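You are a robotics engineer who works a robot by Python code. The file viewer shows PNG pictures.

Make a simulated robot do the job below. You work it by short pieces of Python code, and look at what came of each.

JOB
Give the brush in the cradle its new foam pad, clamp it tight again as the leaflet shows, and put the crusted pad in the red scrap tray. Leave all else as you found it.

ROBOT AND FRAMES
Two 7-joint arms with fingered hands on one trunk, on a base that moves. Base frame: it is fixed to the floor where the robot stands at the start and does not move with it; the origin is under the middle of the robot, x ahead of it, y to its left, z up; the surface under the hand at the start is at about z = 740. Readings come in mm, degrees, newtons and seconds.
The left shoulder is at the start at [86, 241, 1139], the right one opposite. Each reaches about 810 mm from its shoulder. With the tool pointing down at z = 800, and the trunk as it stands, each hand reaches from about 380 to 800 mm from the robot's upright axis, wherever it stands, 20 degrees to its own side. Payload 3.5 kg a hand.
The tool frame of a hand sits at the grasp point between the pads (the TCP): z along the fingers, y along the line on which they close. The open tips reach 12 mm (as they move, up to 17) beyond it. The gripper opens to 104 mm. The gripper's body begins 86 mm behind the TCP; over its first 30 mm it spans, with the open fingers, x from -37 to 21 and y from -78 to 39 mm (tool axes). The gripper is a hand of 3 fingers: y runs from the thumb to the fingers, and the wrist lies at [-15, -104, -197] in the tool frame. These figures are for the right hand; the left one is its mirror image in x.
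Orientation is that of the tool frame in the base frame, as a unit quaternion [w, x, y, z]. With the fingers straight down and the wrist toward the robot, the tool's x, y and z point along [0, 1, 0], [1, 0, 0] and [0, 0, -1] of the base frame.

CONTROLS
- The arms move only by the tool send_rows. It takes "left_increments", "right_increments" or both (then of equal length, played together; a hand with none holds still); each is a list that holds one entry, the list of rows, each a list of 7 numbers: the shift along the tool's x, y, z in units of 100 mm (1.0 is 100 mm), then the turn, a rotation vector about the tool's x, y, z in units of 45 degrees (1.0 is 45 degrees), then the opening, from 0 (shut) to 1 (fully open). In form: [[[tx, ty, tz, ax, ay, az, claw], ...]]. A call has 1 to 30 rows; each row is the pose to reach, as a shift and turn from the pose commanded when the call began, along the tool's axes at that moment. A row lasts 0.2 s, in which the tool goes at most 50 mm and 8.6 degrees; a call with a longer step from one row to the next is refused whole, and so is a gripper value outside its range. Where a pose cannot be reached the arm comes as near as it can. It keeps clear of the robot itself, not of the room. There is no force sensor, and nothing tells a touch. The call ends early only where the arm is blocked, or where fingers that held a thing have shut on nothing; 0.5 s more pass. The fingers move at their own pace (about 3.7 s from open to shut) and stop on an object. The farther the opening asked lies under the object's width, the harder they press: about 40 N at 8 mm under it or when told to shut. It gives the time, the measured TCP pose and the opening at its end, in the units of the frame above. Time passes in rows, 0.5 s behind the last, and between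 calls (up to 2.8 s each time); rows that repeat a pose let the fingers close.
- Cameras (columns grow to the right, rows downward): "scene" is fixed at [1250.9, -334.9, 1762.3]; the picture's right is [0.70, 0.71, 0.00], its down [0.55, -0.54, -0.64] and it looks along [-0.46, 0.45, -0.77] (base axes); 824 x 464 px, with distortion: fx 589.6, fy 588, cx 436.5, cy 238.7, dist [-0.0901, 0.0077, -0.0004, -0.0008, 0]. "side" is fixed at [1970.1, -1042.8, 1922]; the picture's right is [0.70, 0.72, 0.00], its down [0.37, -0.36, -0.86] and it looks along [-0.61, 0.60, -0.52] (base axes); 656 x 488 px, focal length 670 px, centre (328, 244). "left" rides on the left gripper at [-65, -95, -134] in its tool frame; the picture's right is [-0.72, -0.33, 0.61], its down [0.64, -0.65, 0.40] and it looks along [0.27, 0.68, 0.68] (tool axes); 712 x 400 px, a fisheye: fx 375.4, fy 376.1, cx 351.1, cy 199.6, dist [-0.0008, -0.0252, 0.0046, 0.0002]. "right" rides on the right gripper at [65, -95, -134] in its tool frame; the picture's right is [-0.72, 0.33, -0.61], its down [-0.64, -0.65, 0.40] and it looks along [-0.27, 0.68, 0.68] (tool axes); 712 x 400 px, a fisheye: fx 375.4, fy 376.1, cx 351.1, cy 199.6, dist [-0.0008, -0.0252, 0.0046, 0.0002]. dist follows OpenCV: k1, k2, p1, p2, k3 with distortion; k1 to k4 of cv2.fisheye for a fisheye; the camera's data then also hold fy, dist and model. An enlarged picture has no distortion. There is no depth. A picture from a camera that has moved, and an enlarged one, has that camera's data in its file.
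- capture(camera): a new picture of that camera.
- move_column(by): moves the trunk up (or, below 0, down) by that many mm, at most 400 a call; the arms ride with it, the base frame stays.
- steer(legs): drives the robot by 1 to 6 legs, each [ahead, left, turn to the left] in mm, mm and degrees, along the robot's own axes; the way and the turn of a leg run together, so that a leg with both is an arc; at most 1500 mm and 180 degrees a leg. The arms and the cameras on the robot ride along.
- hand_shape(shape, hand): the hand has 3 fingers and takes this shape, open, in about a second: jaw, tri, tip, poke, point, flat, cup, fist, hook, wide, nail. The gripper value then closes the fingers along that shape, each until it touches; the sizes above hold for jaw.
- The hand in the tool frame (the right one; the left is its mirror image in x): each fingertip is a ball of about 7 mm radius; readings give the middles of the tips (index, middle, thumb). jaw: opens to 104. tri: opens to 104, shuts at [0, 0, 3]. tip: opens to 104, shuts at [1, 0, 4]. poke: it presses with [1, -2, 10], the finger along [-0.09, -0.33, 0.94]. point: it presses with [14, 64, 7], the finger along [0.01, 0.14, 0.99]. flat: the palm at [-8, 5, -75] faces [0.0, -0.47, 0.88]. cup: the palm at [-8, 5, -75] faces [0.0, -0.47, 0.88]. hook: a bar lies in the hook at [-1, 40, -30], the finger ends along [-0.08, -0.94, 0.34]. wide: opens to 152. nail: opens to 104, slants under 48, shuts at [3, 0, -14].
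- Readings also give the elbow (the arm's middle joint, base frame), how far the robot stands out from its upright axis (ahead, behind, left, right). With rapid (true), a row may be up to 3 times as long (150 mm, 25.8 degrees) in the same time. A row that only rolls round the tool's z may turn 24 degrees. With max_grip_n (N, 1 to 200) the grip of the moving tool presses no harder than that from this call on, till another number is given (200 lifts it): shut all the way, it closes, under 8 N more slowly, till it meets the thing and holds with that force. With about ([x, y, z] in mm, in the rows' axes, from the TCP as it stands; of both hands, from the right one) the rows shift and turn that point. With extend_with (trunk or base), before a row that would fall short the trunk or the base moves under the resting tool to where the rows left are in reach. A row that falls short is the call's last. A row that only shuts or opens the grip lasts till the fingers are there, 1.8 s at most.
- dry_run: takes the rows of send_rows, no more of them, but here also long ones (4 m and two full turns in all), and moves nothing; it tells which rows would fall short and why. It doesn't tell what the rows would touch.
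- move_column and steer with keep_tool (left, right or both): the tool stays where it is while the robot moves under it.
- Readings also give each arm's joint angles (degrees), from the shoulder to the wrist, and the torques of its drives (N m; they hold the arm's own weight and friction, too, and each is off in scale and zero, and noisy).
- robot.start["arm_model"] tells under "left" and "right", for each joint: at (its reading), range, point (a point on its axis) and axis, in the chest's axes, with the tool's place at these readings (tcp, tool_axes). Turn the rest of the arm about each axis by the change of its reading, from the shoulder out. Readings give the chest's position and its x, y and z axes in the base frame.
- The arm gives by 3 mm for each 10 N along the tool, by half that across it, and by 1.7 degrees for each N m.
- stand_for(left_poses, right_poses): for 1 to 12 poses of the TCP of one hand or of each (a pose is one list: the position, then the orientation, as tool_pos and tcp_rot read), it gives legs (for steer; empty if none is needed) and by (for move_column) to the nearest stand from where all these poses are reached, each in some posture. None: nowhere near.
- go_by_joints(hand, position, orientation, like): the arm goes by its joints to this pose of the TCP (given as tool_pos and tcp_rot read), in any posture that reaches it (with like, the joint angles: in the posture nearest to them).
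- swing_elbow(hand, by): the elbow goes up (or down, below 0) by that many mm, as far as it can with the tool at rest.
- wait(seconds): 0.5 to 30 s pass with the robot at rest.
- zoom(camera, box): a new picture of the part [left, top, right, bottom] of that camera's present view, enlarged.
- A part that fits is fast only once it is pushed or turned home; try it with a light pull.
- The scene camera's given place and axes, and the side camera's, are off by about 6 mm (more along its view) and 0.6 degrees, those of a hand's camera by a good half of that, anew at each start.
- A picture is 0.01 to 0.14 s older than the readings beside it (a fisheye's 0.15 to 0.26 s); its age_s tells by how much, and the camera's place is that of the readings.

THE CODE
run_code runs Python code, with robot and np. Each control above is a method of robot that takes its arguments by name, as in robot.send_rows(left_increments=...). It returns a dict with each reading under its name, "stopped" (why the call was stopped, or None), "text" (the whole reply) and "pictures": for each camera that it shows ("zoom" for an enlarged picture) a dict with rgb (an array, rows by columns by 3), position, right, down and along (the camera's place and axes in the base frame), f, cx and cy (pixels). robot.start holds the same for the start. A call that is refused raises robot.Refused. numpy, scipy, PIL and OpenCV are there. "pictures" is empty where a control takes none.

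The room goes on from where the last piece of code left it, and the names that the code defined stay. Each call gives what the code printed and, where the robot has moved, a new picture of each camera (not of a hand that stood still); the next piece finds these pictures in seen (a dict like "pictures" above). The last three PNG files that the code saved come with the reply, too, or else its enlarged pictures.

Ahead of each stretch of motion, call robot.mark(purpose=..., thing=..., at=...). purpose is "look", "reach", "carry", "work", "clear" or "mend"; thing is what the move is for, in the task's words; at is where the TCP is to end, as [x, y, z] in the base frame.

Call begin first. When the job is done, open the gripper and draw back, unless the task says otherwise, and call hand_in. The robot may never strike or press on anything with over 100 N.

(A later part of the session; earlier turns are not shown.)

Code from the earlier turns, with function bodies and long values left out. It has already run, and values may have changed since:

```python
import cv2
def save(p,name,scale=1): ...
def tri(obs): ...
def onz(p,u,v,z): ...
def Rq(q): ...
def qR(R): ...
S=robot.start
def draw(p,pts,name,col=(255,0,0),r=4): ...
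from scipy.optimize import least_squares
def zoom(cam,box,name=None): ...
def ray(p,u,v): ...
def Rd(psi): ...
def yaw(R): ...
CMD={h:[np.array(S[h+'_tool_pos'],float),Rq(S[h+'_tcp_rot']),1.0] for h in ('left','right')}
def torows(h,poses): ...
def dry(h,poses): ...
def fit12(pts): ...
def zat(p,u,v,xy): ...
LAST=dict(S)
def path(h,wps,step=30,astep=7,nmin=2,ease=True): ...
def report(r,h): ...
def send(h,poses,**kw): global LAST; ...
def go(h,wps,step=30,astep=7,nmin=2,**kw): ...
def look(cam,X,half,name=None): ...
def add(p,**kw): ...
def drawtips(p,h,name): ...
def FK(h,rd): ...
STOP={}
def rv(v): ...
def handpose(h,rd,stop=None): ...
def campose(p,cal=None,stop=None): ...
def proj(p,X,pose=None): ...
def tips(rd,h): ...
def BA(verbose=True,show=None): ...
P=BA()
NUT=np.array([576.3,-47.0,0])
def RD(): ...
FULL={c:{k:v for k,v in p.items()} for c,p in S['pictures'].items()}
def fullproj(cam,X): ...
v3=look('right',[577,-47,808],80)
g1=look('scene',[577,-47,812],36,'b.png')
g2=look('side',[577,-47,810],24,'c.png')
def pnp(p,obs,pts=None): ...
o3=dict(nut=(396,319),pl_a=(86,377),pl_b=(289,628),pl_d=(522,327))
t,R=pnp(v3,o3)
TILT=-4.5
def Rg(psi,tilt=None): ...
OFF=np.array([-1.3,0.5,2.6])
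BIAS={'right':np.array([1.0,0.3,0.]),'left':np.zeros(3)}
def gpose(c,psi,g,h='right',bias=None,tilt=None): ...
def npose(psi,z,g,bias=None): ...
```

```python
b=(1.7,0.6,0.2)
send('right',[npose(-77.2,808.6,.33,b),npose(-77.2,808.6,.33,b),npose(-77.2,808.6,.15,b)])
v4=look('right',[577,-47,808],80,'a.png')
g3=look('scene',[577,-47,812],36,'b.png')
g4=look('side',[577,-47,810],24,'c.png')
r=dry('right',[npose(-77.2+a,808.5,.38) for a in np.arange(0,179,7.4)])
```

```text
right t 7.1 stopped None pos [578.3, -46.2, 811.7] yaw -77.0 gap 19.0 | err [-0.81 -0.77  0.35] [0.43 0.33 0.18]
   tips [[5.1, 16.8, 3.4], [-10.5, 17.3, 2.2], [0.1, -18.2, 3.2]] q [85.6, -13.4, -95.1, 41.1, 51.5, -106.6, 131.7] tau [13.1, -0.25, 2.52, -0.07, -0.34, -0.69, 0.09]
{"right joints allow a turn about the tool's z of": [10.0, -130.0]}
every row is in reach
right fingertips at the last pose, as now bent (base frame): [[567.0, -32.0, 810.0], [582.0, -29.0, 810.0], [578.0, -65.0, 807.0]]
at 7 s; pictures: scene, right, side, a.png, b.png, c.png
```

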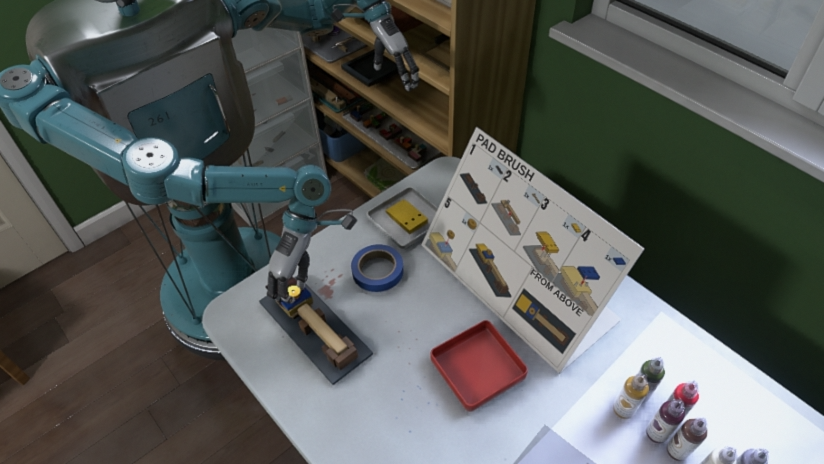

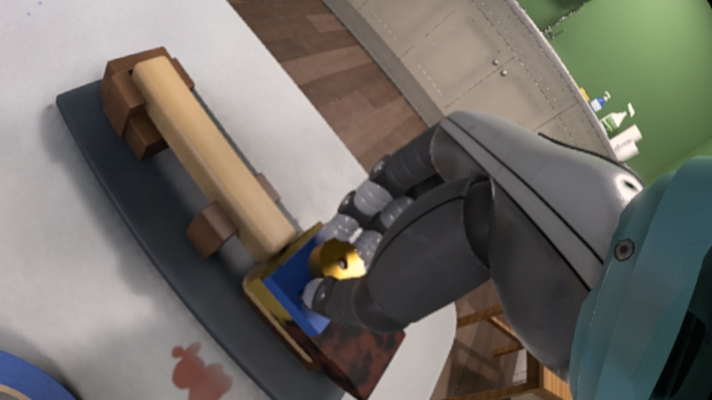

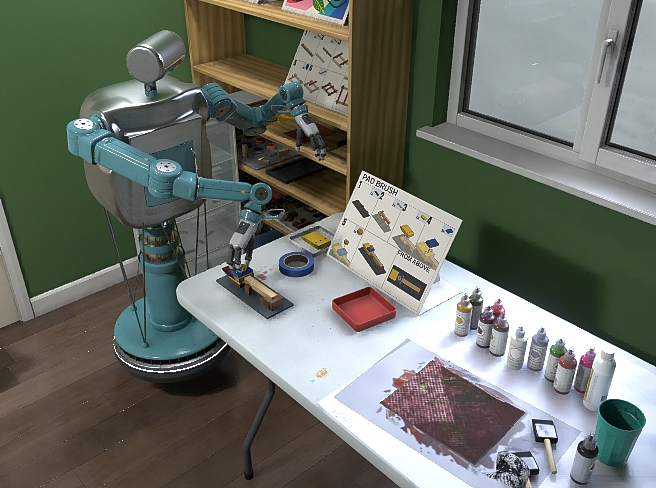

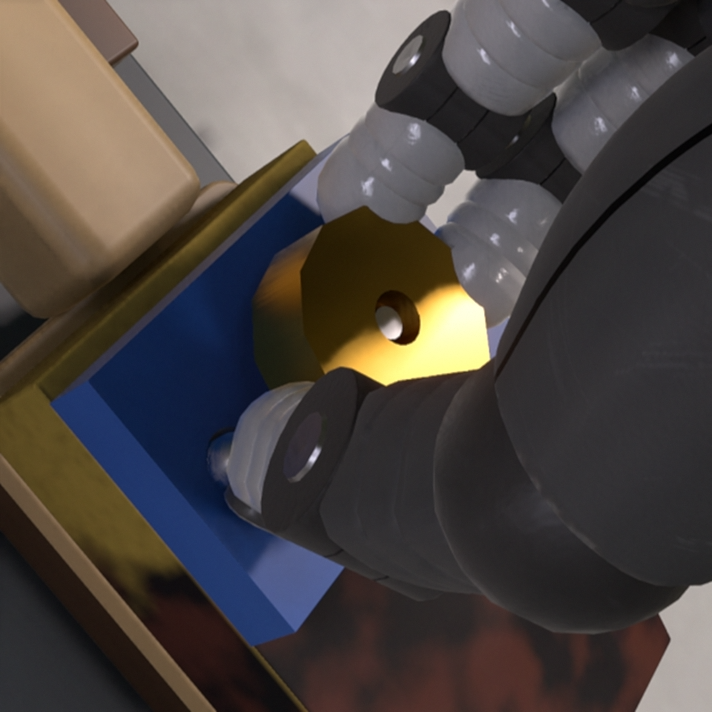

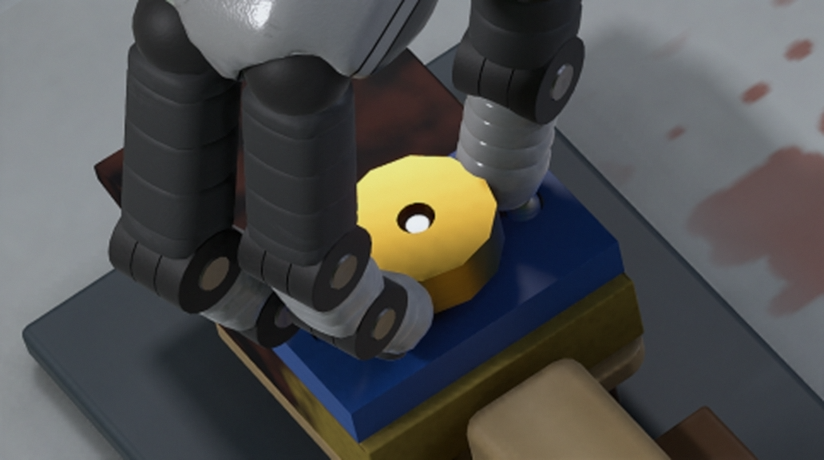

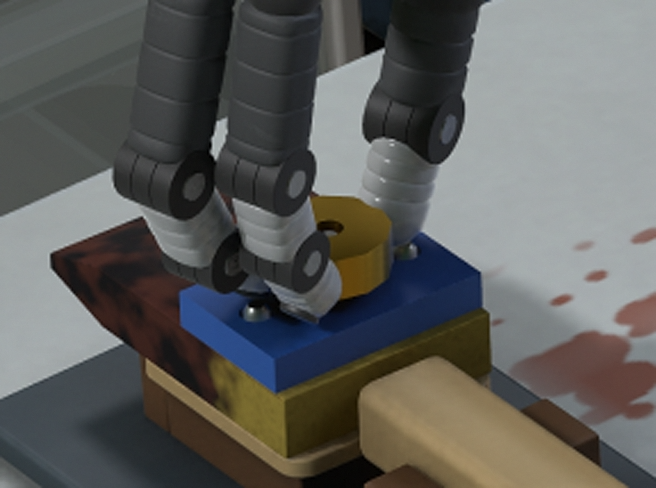

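```python
robot.mark(purpose='work',thing='unscrew the thumb nut',at=[577,-47,812])
def views(tag=None,zc=808):
    a=look('right',[577,-47,zc],80,'a.png');b=look('scene',[577,-47,812],36,'b.png');c=look('side',[577,-47,810],24,'c.png');return a,b,c
send('right',[npose(-77.2+a,808.1,.15,(1.4,0.3,0)) for a in (3,9,16,24,32,40)])
v5,g5,g6=views()
```

```text
right t 8.9 stopped None pos [575.5, -45.9, 811.1] yaw -37.0 gap 18.8 | err [-2.43 -0.66  0.45] [-0.27  0.32  0.21]
   tips [[8.6, 16.6, 4.3], [-11.6, 16.7, 4.1], [1.6, -16.3, 1.0]] q [88.7, 5.3, -100.9, 79.3, 43.0, -94.5, 116.4] tau [12.8, 0.35, 4.22, -0.14, -0.41, -0.4, 0.03]
{"right joints allow a turn about the tool's z of": [50.0, -90.0]}
at 9 s; pictures: scene, right, side, a.png, b.png, c.png
```

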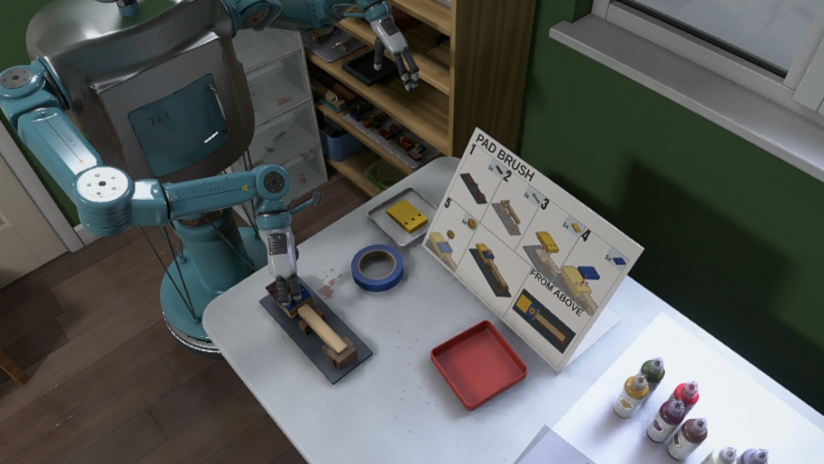

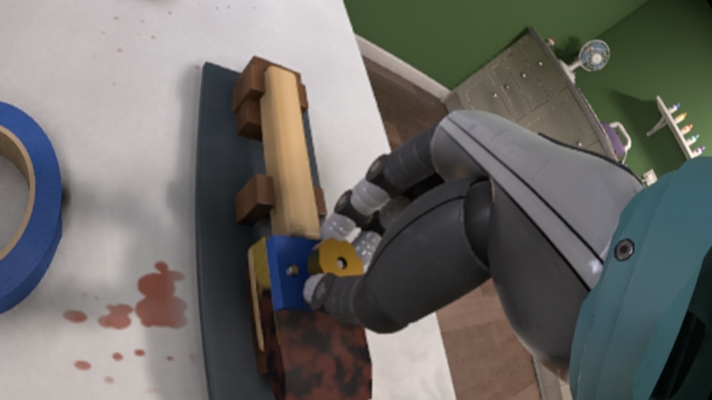

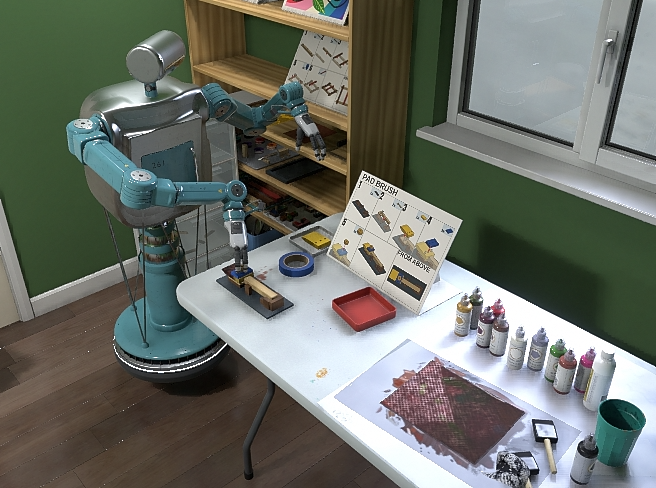

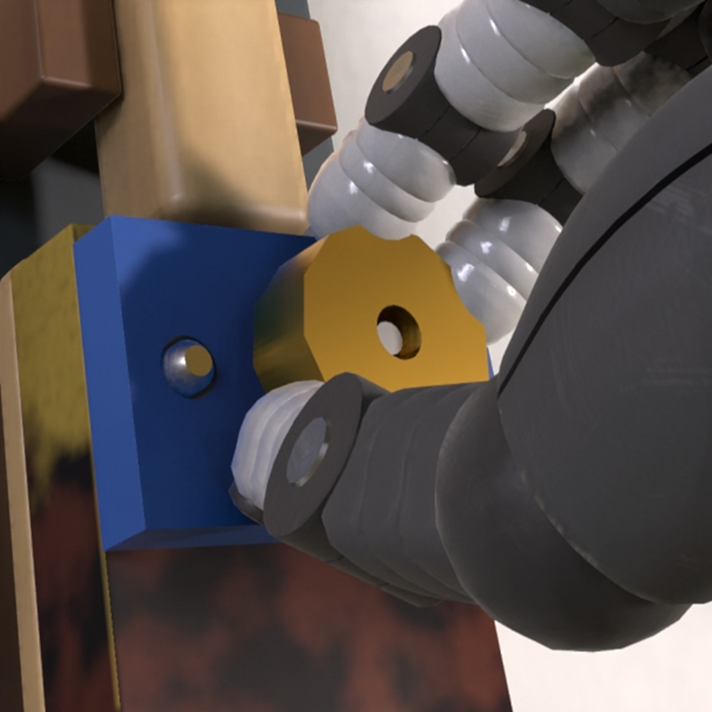

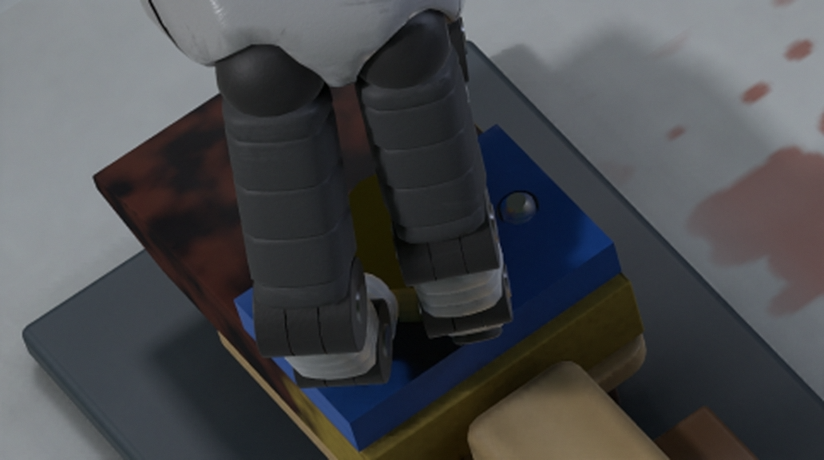

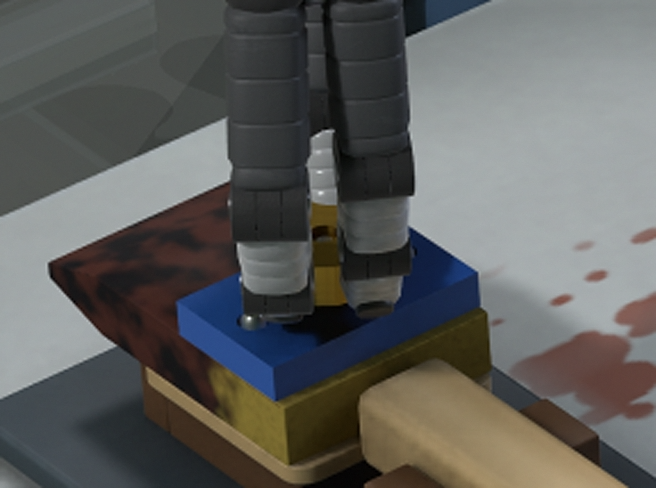

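```python
def turn(a0,a1,z0,z1,g,b0=None,b1=None,rate=8.3):
    n=int(np.ceil(abs(a1-a0)/rate+1));w=np.ones(n);w[0]=w[-1]=.5;s=np.cumsum(w)/w.sum()
    b0=BIAS['right'] if b0 is None else np.array(b0);b1=BIAS['right'] if b1 is None else np.array(b1)
    return [npose(a0+(a1-a0)*k,z0+(z1-z0)*k,g,b0+(b1-b0)*k) for k in s]
send('right',turn(-37.2,102.8,808.1,808.7,.15,(1.4,.3,0),(0.3,0,0)))
v6,g7,g8=views()
```

```text
right t 13.0 stopped None pos [574.2, -49.2, 813.3] yaw 102.5 gap 19.0 | err [-1.29 -1.23  2.05] [ 0.2   0.22 -0.26]
   tips [[6.3, 14.4, 3.4], [-11.9, 16.3, 3.9], [4.2, -14.3, 2.1]] q [85.4, 15.0, -89.2, 48.0, 123.6, -67.0, -82.1] tau [15.56, -1.08, 4.57, 0.36, 0.77, 0.86, -0.23]
{"right joints allow a turn about the tool's z of": [40.0, -10.0]}
at 13 s; pictures: scene, right, side, a.png, b.png, c.png
```

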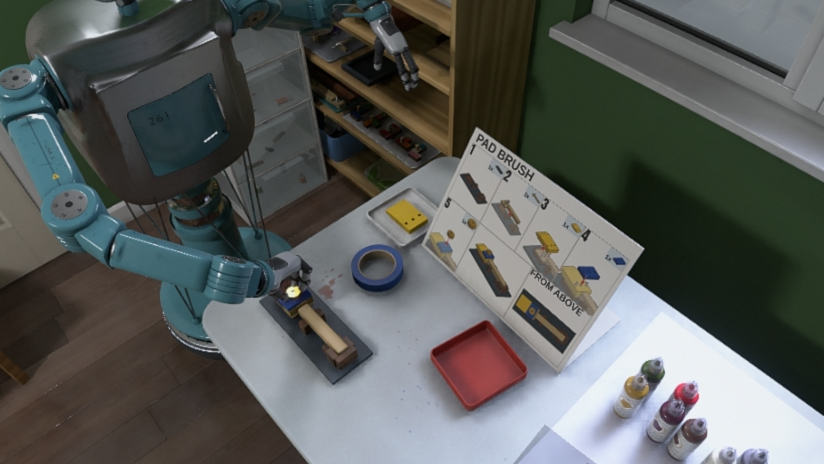

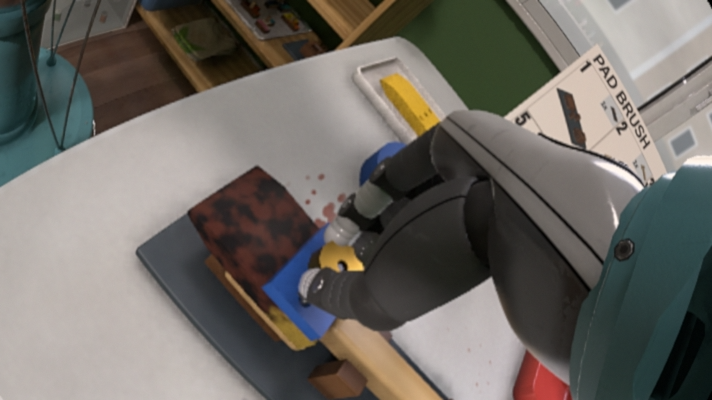

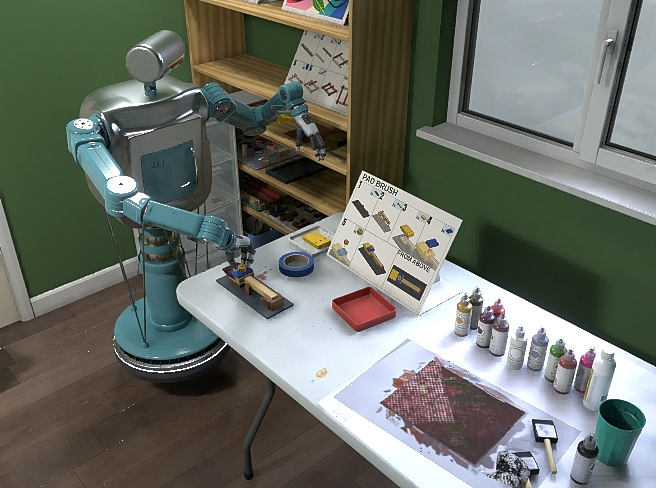

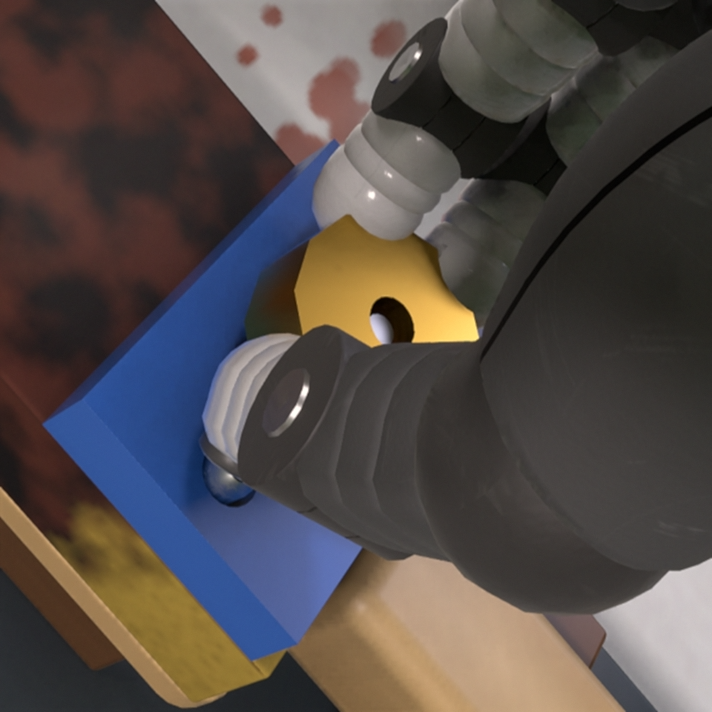

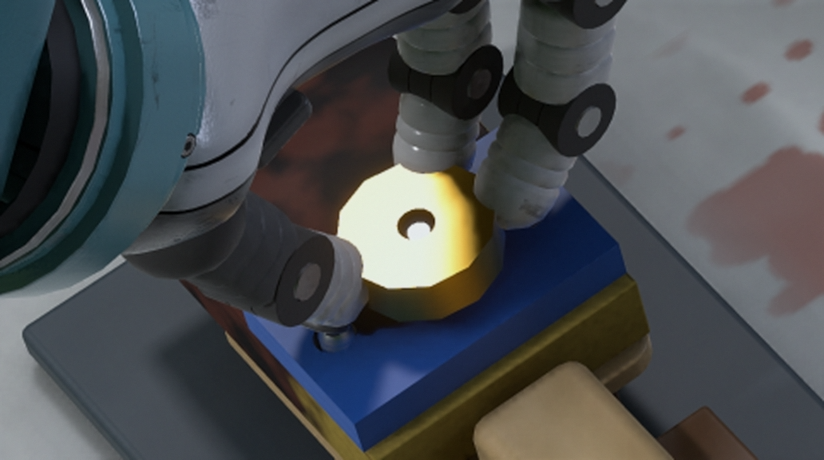

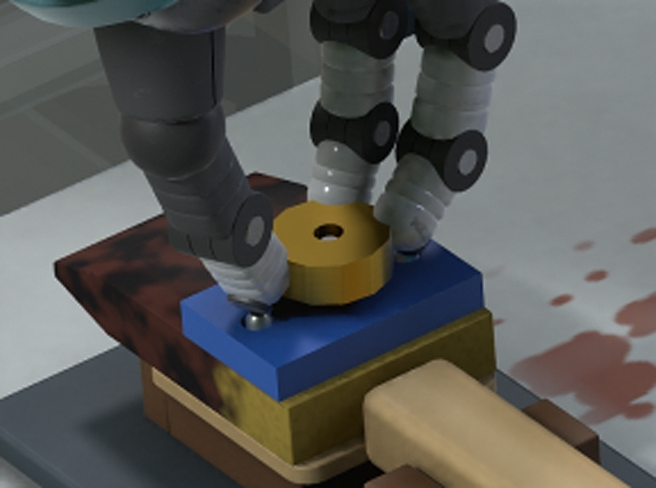

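```python
r=dry('right',turn(102.8,-76,809,809,.36))
l1=zoom('scene',[525,238,565,268],'a.png')
l2=zoom('scene',[432,222,466,256],'b.png')
l3=zoom('scene',[565,268,600,298],'c.png')
o=dict(pl_d=(82,397),pl_c=(296,644))
pnp(v6,o)
```

```text
every row is in reach
right fingertips at the last pose, as now bent (base frame): [[587.0, -59.0, 810.0], [569.0, -65.0, 809.0], [577.0, -31.0, 809.0]]
stop corr [-1.36  1.03 -0.71  0.03  0.11 -0.12] rms 0.18653536586227462 true [572.84 -48.17 812.59] yaw 102.3934937104814 vs cmd [-2.65 -0.19  1.34]
at 13 s; pictures: scene, side, a.png, b.png, c.png
```

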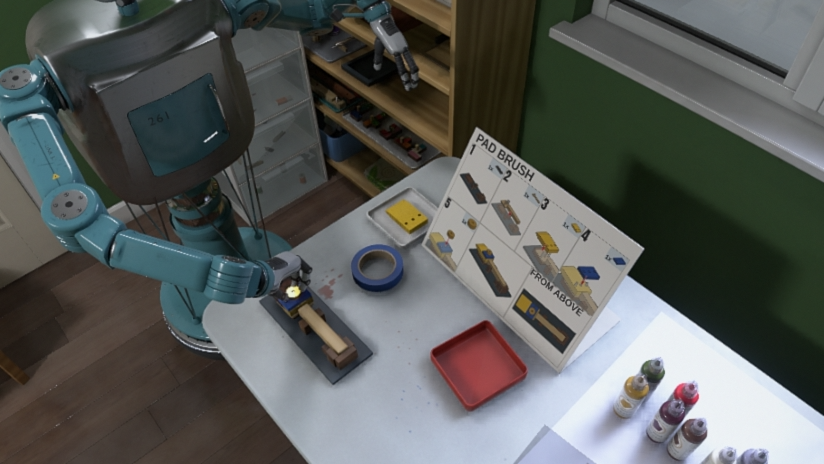

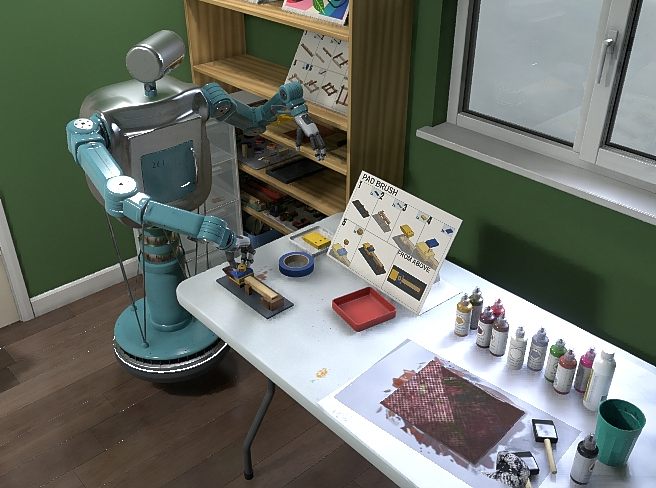

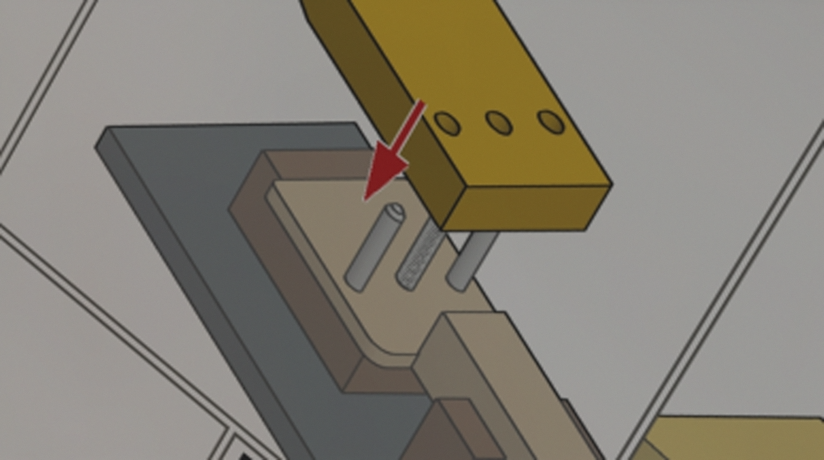

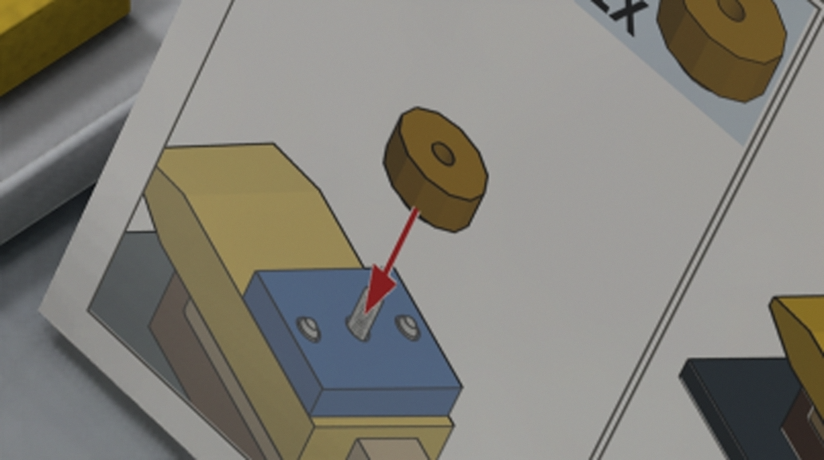

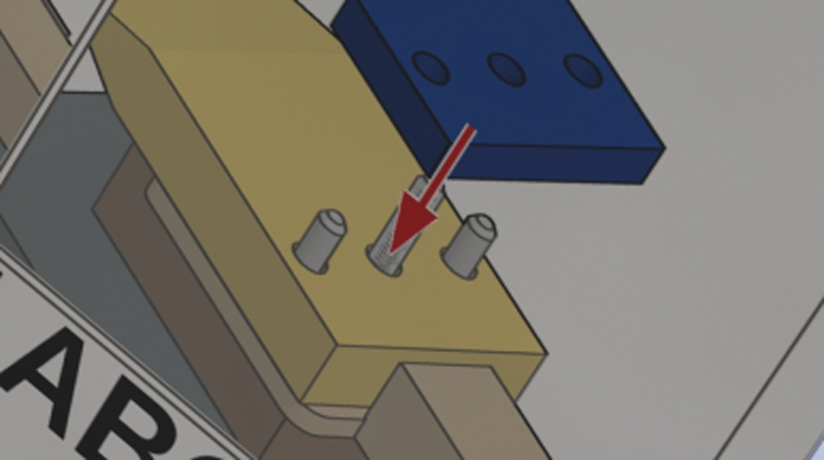

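```python
def opn(h,g): return (CMD[h][0].copy(),CMD[h][1].copy(),g)
send('right',[opn('right',.36)]+turn(102.8,-76.5,809.7,809.3,.36,(0.6,0,0),(1.5,.4,0)))
v7,g9,g10=views()
```

```text
right t 19.3 stopped None pos [576.2, -46.4, 811.6] yaw -76.6 gap 36.9 | err [-2.7  -0.79 -0.25] [ 0.06  0.42 -0.18]
   tips [[5.4, 25.3, 3.7], [-10.8, 26.0, 4.1], [-0.7, -26.0, 2.7]] q [84.0, -13.2, -91.2, 41.6, 46.7, -108.2, 130.4] tau [12.98, -1.02, 2.37, 0.23, -0.46, -0.52, 0.09]
{"right joints allow a turn about the tool's z of": [10.0, -130.0]}
at 19 s; pictures: scene, right, side, a.png, b.png, c.png
```

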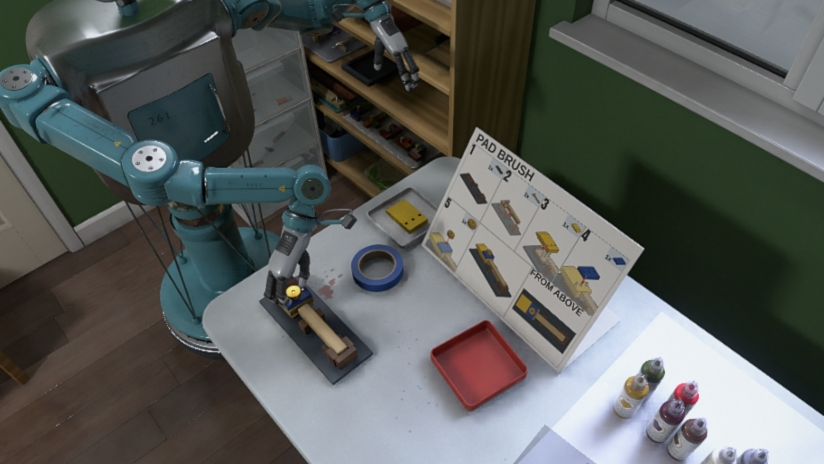

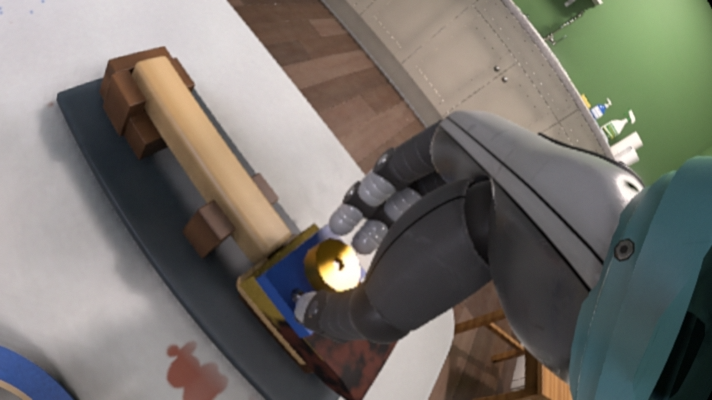

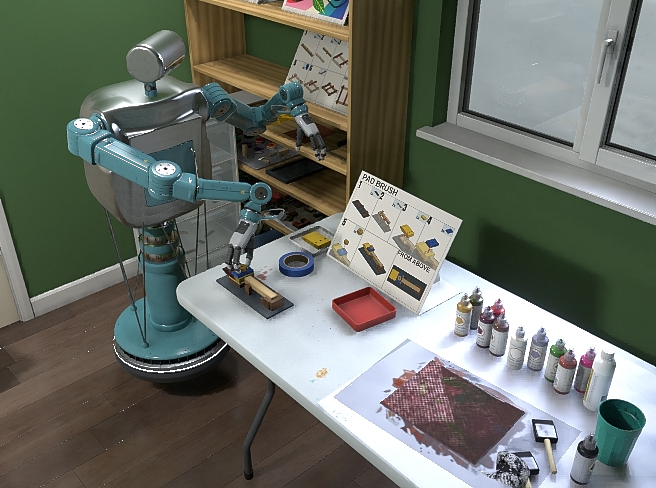

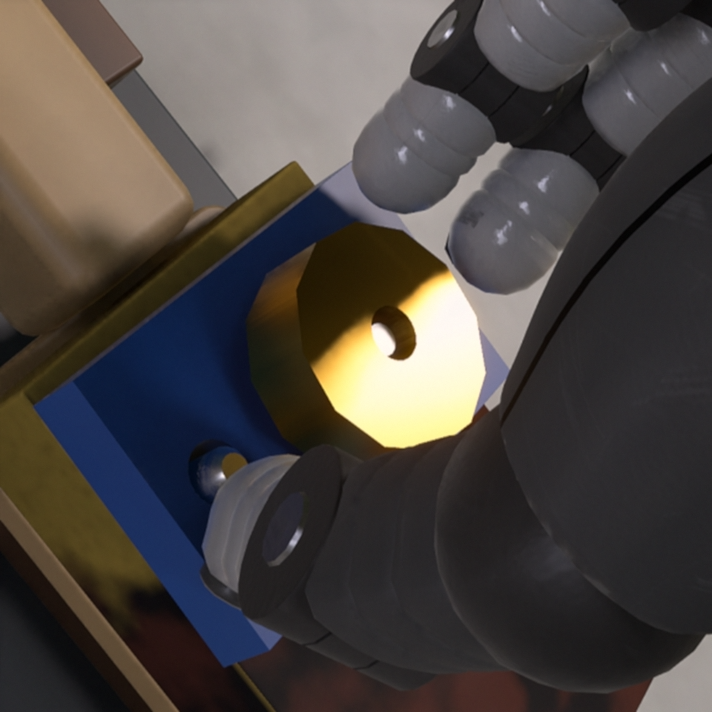

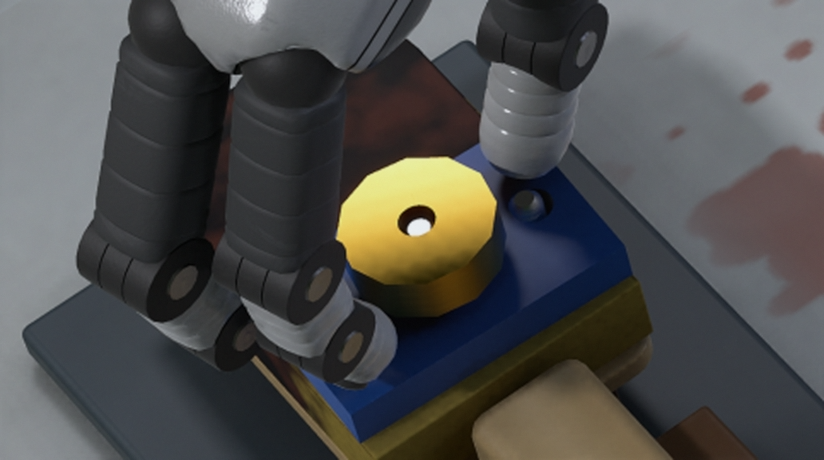

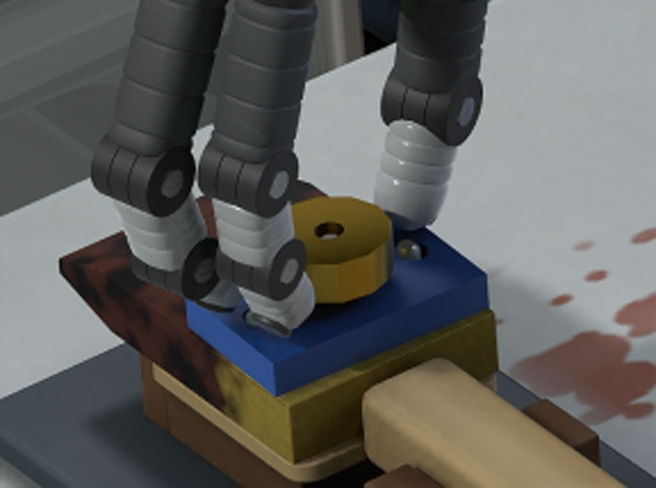

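```python
print(onz(g9,417,221,813.4),onz(g10,329,231,813.4),onz(g1,410,225,812.85),onz(g2,323,234,812.85))
NUT=np.array([576.6,-46.2,0])
send('right',[npose(-76.5,809.6,.33,(1.9,.6,0)),npose(-76.5,809.6,.15,(1.9,.6,0))]+turn(-76.5,102.8,809.4,810.8,.15,(1.9,.6,0),(1.2,0.3,0)),max_grip_n=14)
v8,g11,g12=views()
```

```text
[576.73 -45.96 813.4 ] [577.7  -46.76 813.4 ] [576.17 -47.18 812.85] [577.05 -47.96 812.85]
right t 25.1 stopped None pos [575.2, -49.3, 814.0] yaw 102.8 gap 21.5 | err [-1.49 -2.43  0.65] [ 0.   -0.04 -0.05]
   tips [[6.1, 17.3, 3.1], [-11.1, 18.2, 3.4], [1.9, -15.9, 2.1]] q [86.1, 14.8, -90.0, 47.9, 123.9, -67.0, -82.1] tau [15.0, -0.99, 4.11, 0.17, 0.8, 0.74, -0.16]
{"right joints allow a turn about the tool's z of": [40.0, -10.0]}
at 25 s; pictures: scene, right, side, a.png, b.png, c.png
```

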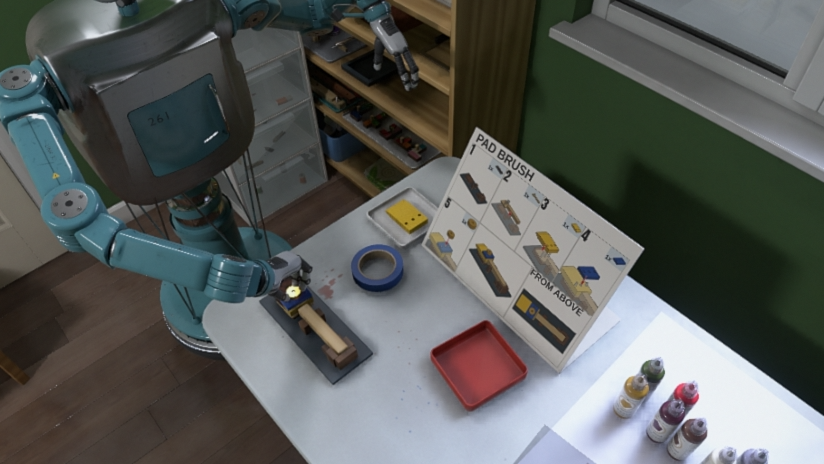

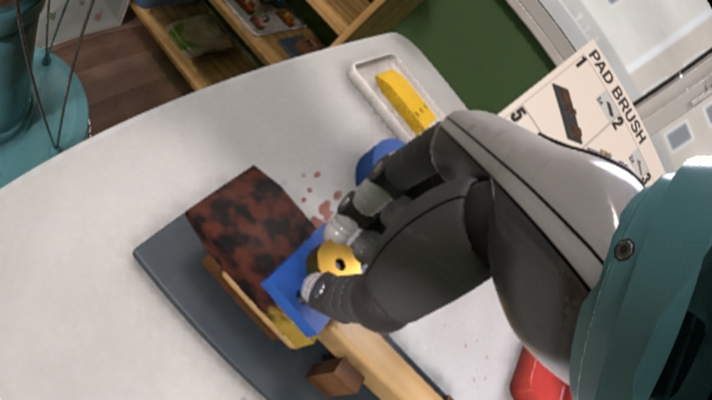

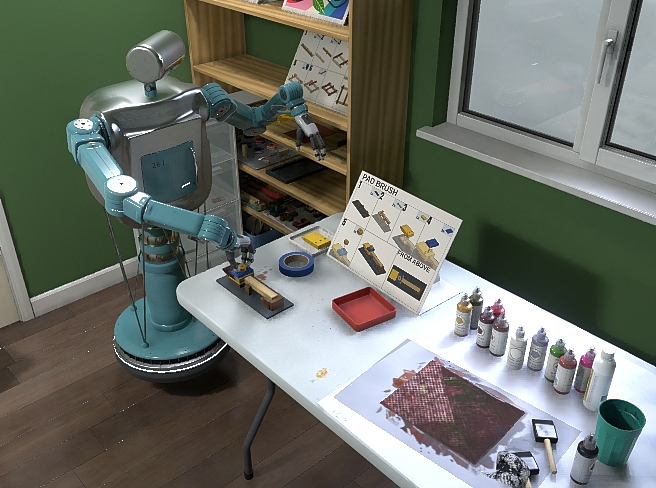

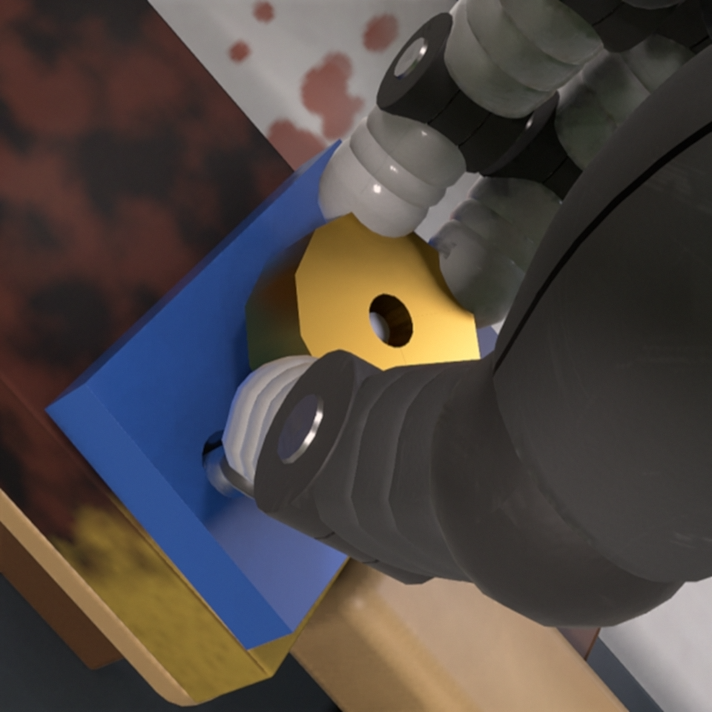

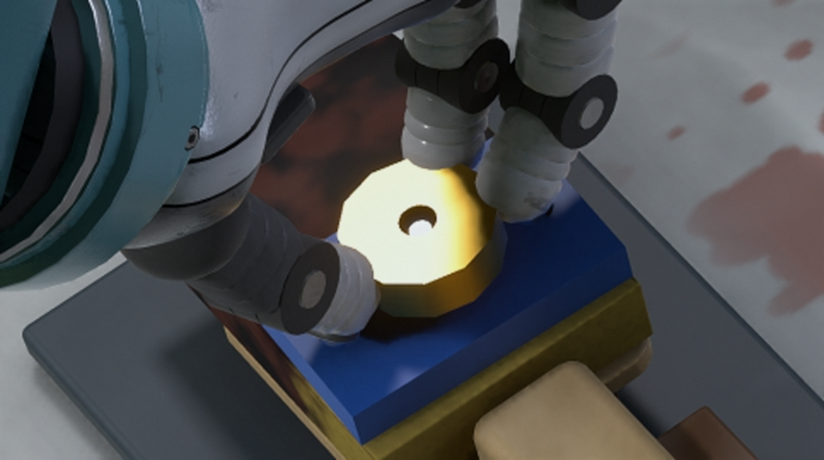

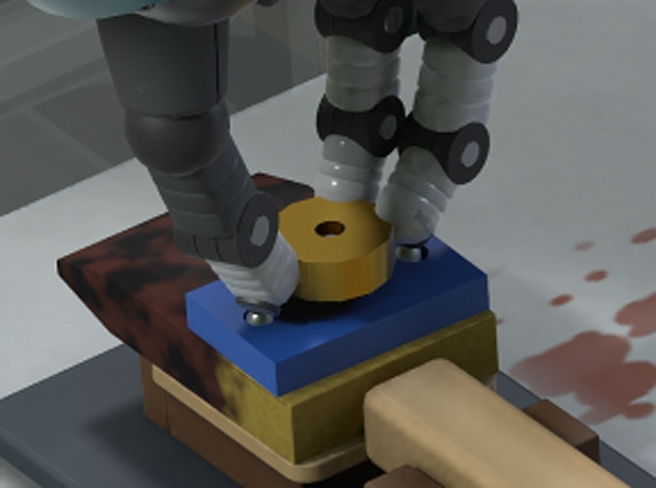

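```python
send('right',[npose(102.8,812.3,.15,(1.2,.3,0)),npose(102.8,813.8,.15,(1.2,.3,0))])
v9,g13,g14=views()
```

```text
right t 25.8 stopped None pos [574.9, -48.1, 814.3] yaw 102.9 gap 21.5 | err [-1.79 -1.23 -2.05] [-0.35  0.03  0.07]
   tips [[6.1, 17.3, 3.1], [-11.3, 18.6, 4.1], [0.6, -16.3, 2.2]] q [86.4, 14.6, -90.0, 47.8, 123.8, -67.3, -81.7] tau [17.38, -0.7, 5.53, 0.3, 1.0, 1.1, -0.11]
{"right joints allow a turn about the tool's z of": [40.0, -10.0]}
at 26 s; pictures: scene, side, a.png, b.png, c.png
```

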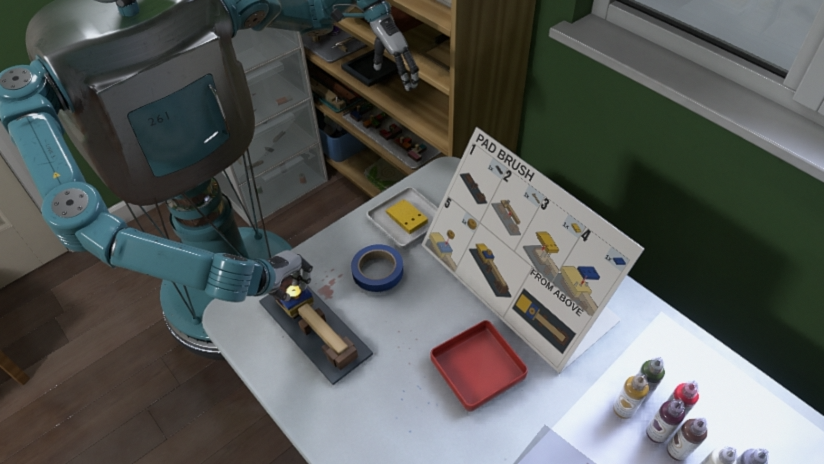

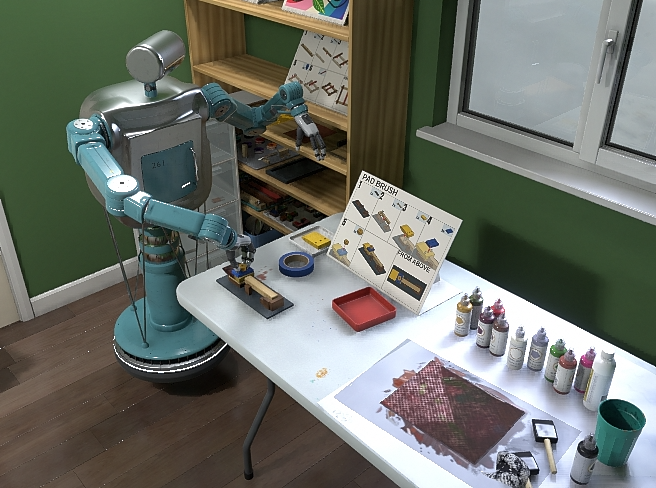

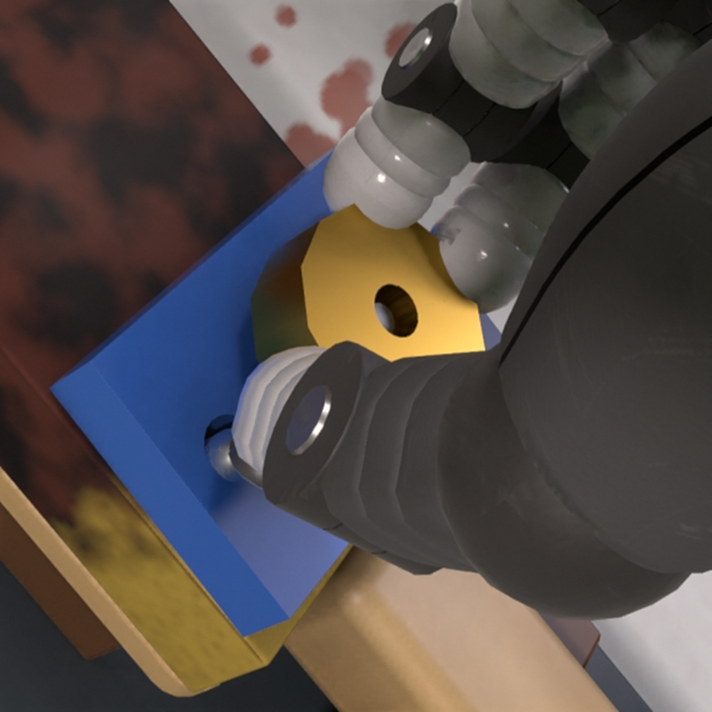

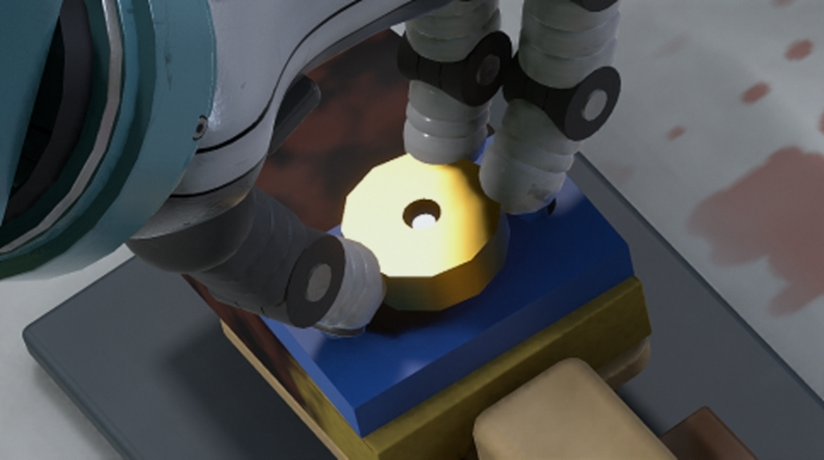

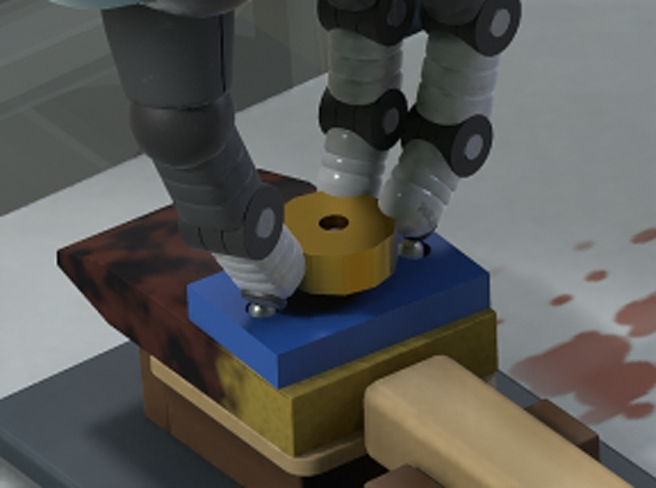

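```python
def back(zn):
    # zn: grip height that suits the nut as it now stands
    send('right',[npose(102.8,zn,.15,(1.2,.3,0)),npose(102.8,zn,.36,(1.2,.3,0))]+turn(102.8,-76.5,zn+1.0,zn+.3,.36,(1.2,.3,0),(1.9,.6,0)))
def stroke(zn,lift):
    send('right',[opn('right',.15)]+turn(-76.5,102.8,zn,zn+.5+lift,.15,(1.9,.6,0),(1.2,0.3,0)))
back(810.0);stroke(809.9,1.8)
v10,g15,g16=views()
```

```text
right t 32.1 stopped None pos [578.0, -45.5, 811.5] yaw -76.8 gap 38.7 | err [-1.6  -0.89 -1.35] [ 0.09  0.19 -0.29]
   tips [[5.5, 25.7, 4.3], [-10.8, 26.6, 4.1], [0.2, -26.9, 3.4]] q [84.1, -13.6, -91.0, 40.8, 46.4, -108.0, 130.2] tau [13.11, -1.32, 2.83, 0.26, -0.34, -0.37, -0.02]
{"right joints allow a turn about the tool's z of": [10.0, -190.0]}
right t 38.3 stopped None pos [574.2, -49.6, 813.5] yaw 102.8 gap 19.3 | err [-2.49 -2.73 -1.25] [-0.07 -0.4  -0.06]
   tips [[6.6, 15.9, 3.6], [-10.5, 16.6, 4.4], [2.0, -16.5, 3.0]] q [86.2, 15.3, -90.0, 48.9, 123.9, -66.4, -81.7] tau [16.12, -0.09, 5.27, -0.59, 0.72, 0.9, -0.16]
{"right joints allow a turn about the tool's z of": [40.0, -10.0]}
at 38 s; pictures: scene, side, a.png, b.png, c.png
```

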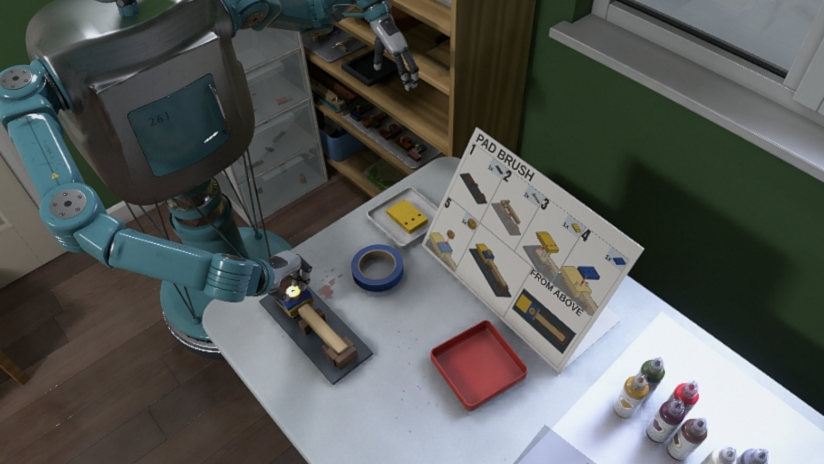

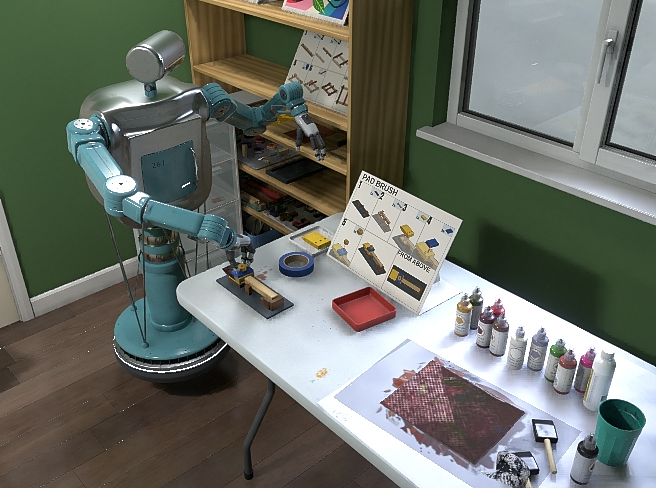

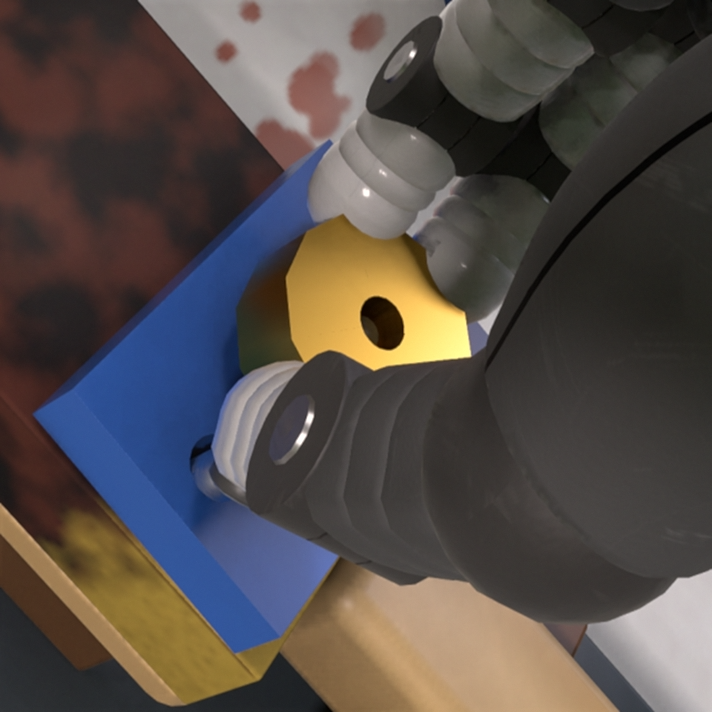

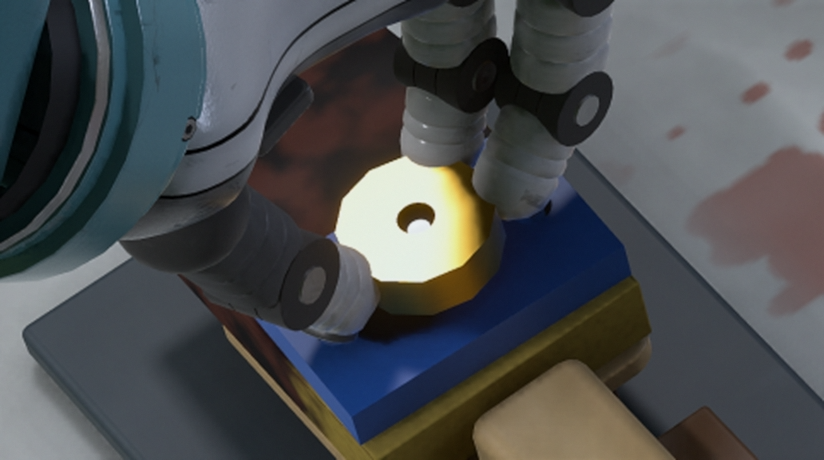

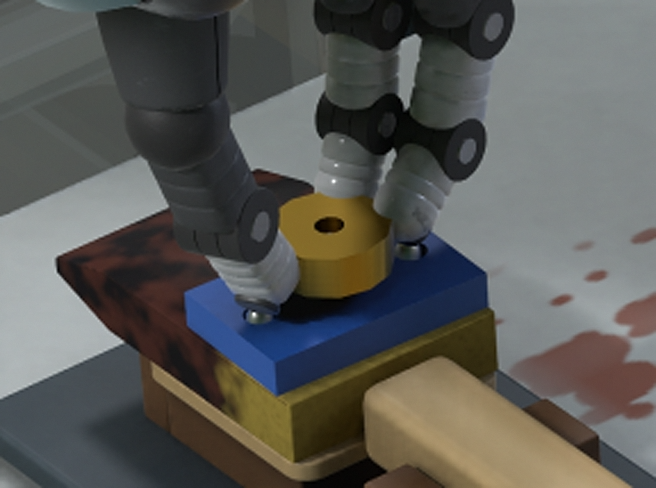

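```python
back(810.5);stroke(810.5,2.4)
v11,g17,g18=views()
```

```text
right t 44.5 stopped None pos [577.7, -45.6, 813.0] yaw -76.7 gap 37.0 | err [-1.9  -0.99 -0.35] [ 0.08  0.3  -0.18]
   tips [[6.0, 25.9, 3.9], [-11.0, 25.8, 5.0], [0.9, -26.5, 2.8]] q [84.3, -13.5, -91.5, 41.0, 47.1, -108.0, 130.3] tau [13.82, -1.13, 2.74, 0.26, -0.26, -0.37, 0.01]
{"right joints allow a turn about the tool's z of": [10.0, -190.0]}
right t 50.5 stopped None pos [575.6, -48.4, 816.3] yaw 102.6 gap 22.2 | err [-1.09 -1.53  0.35] [-0.01  0.08 -0.15]
   tips [[5.0, 17.3, 4.0], [-11.0, 16.6, 3.0], [1.0, -17.1, 1.8]] q [86.6, 14.8, -90.4, 47.9, 124.8, -67.1, -82.1] tau [16.38, -0.3, 5.09, -0.64, 0.87, 0.57, -0.11]
{"right joints allow a turn about the tool's z of": [40.0, -10.0]}
at 50 s; pictures: scene, side, a.png, b.png, c.png
```

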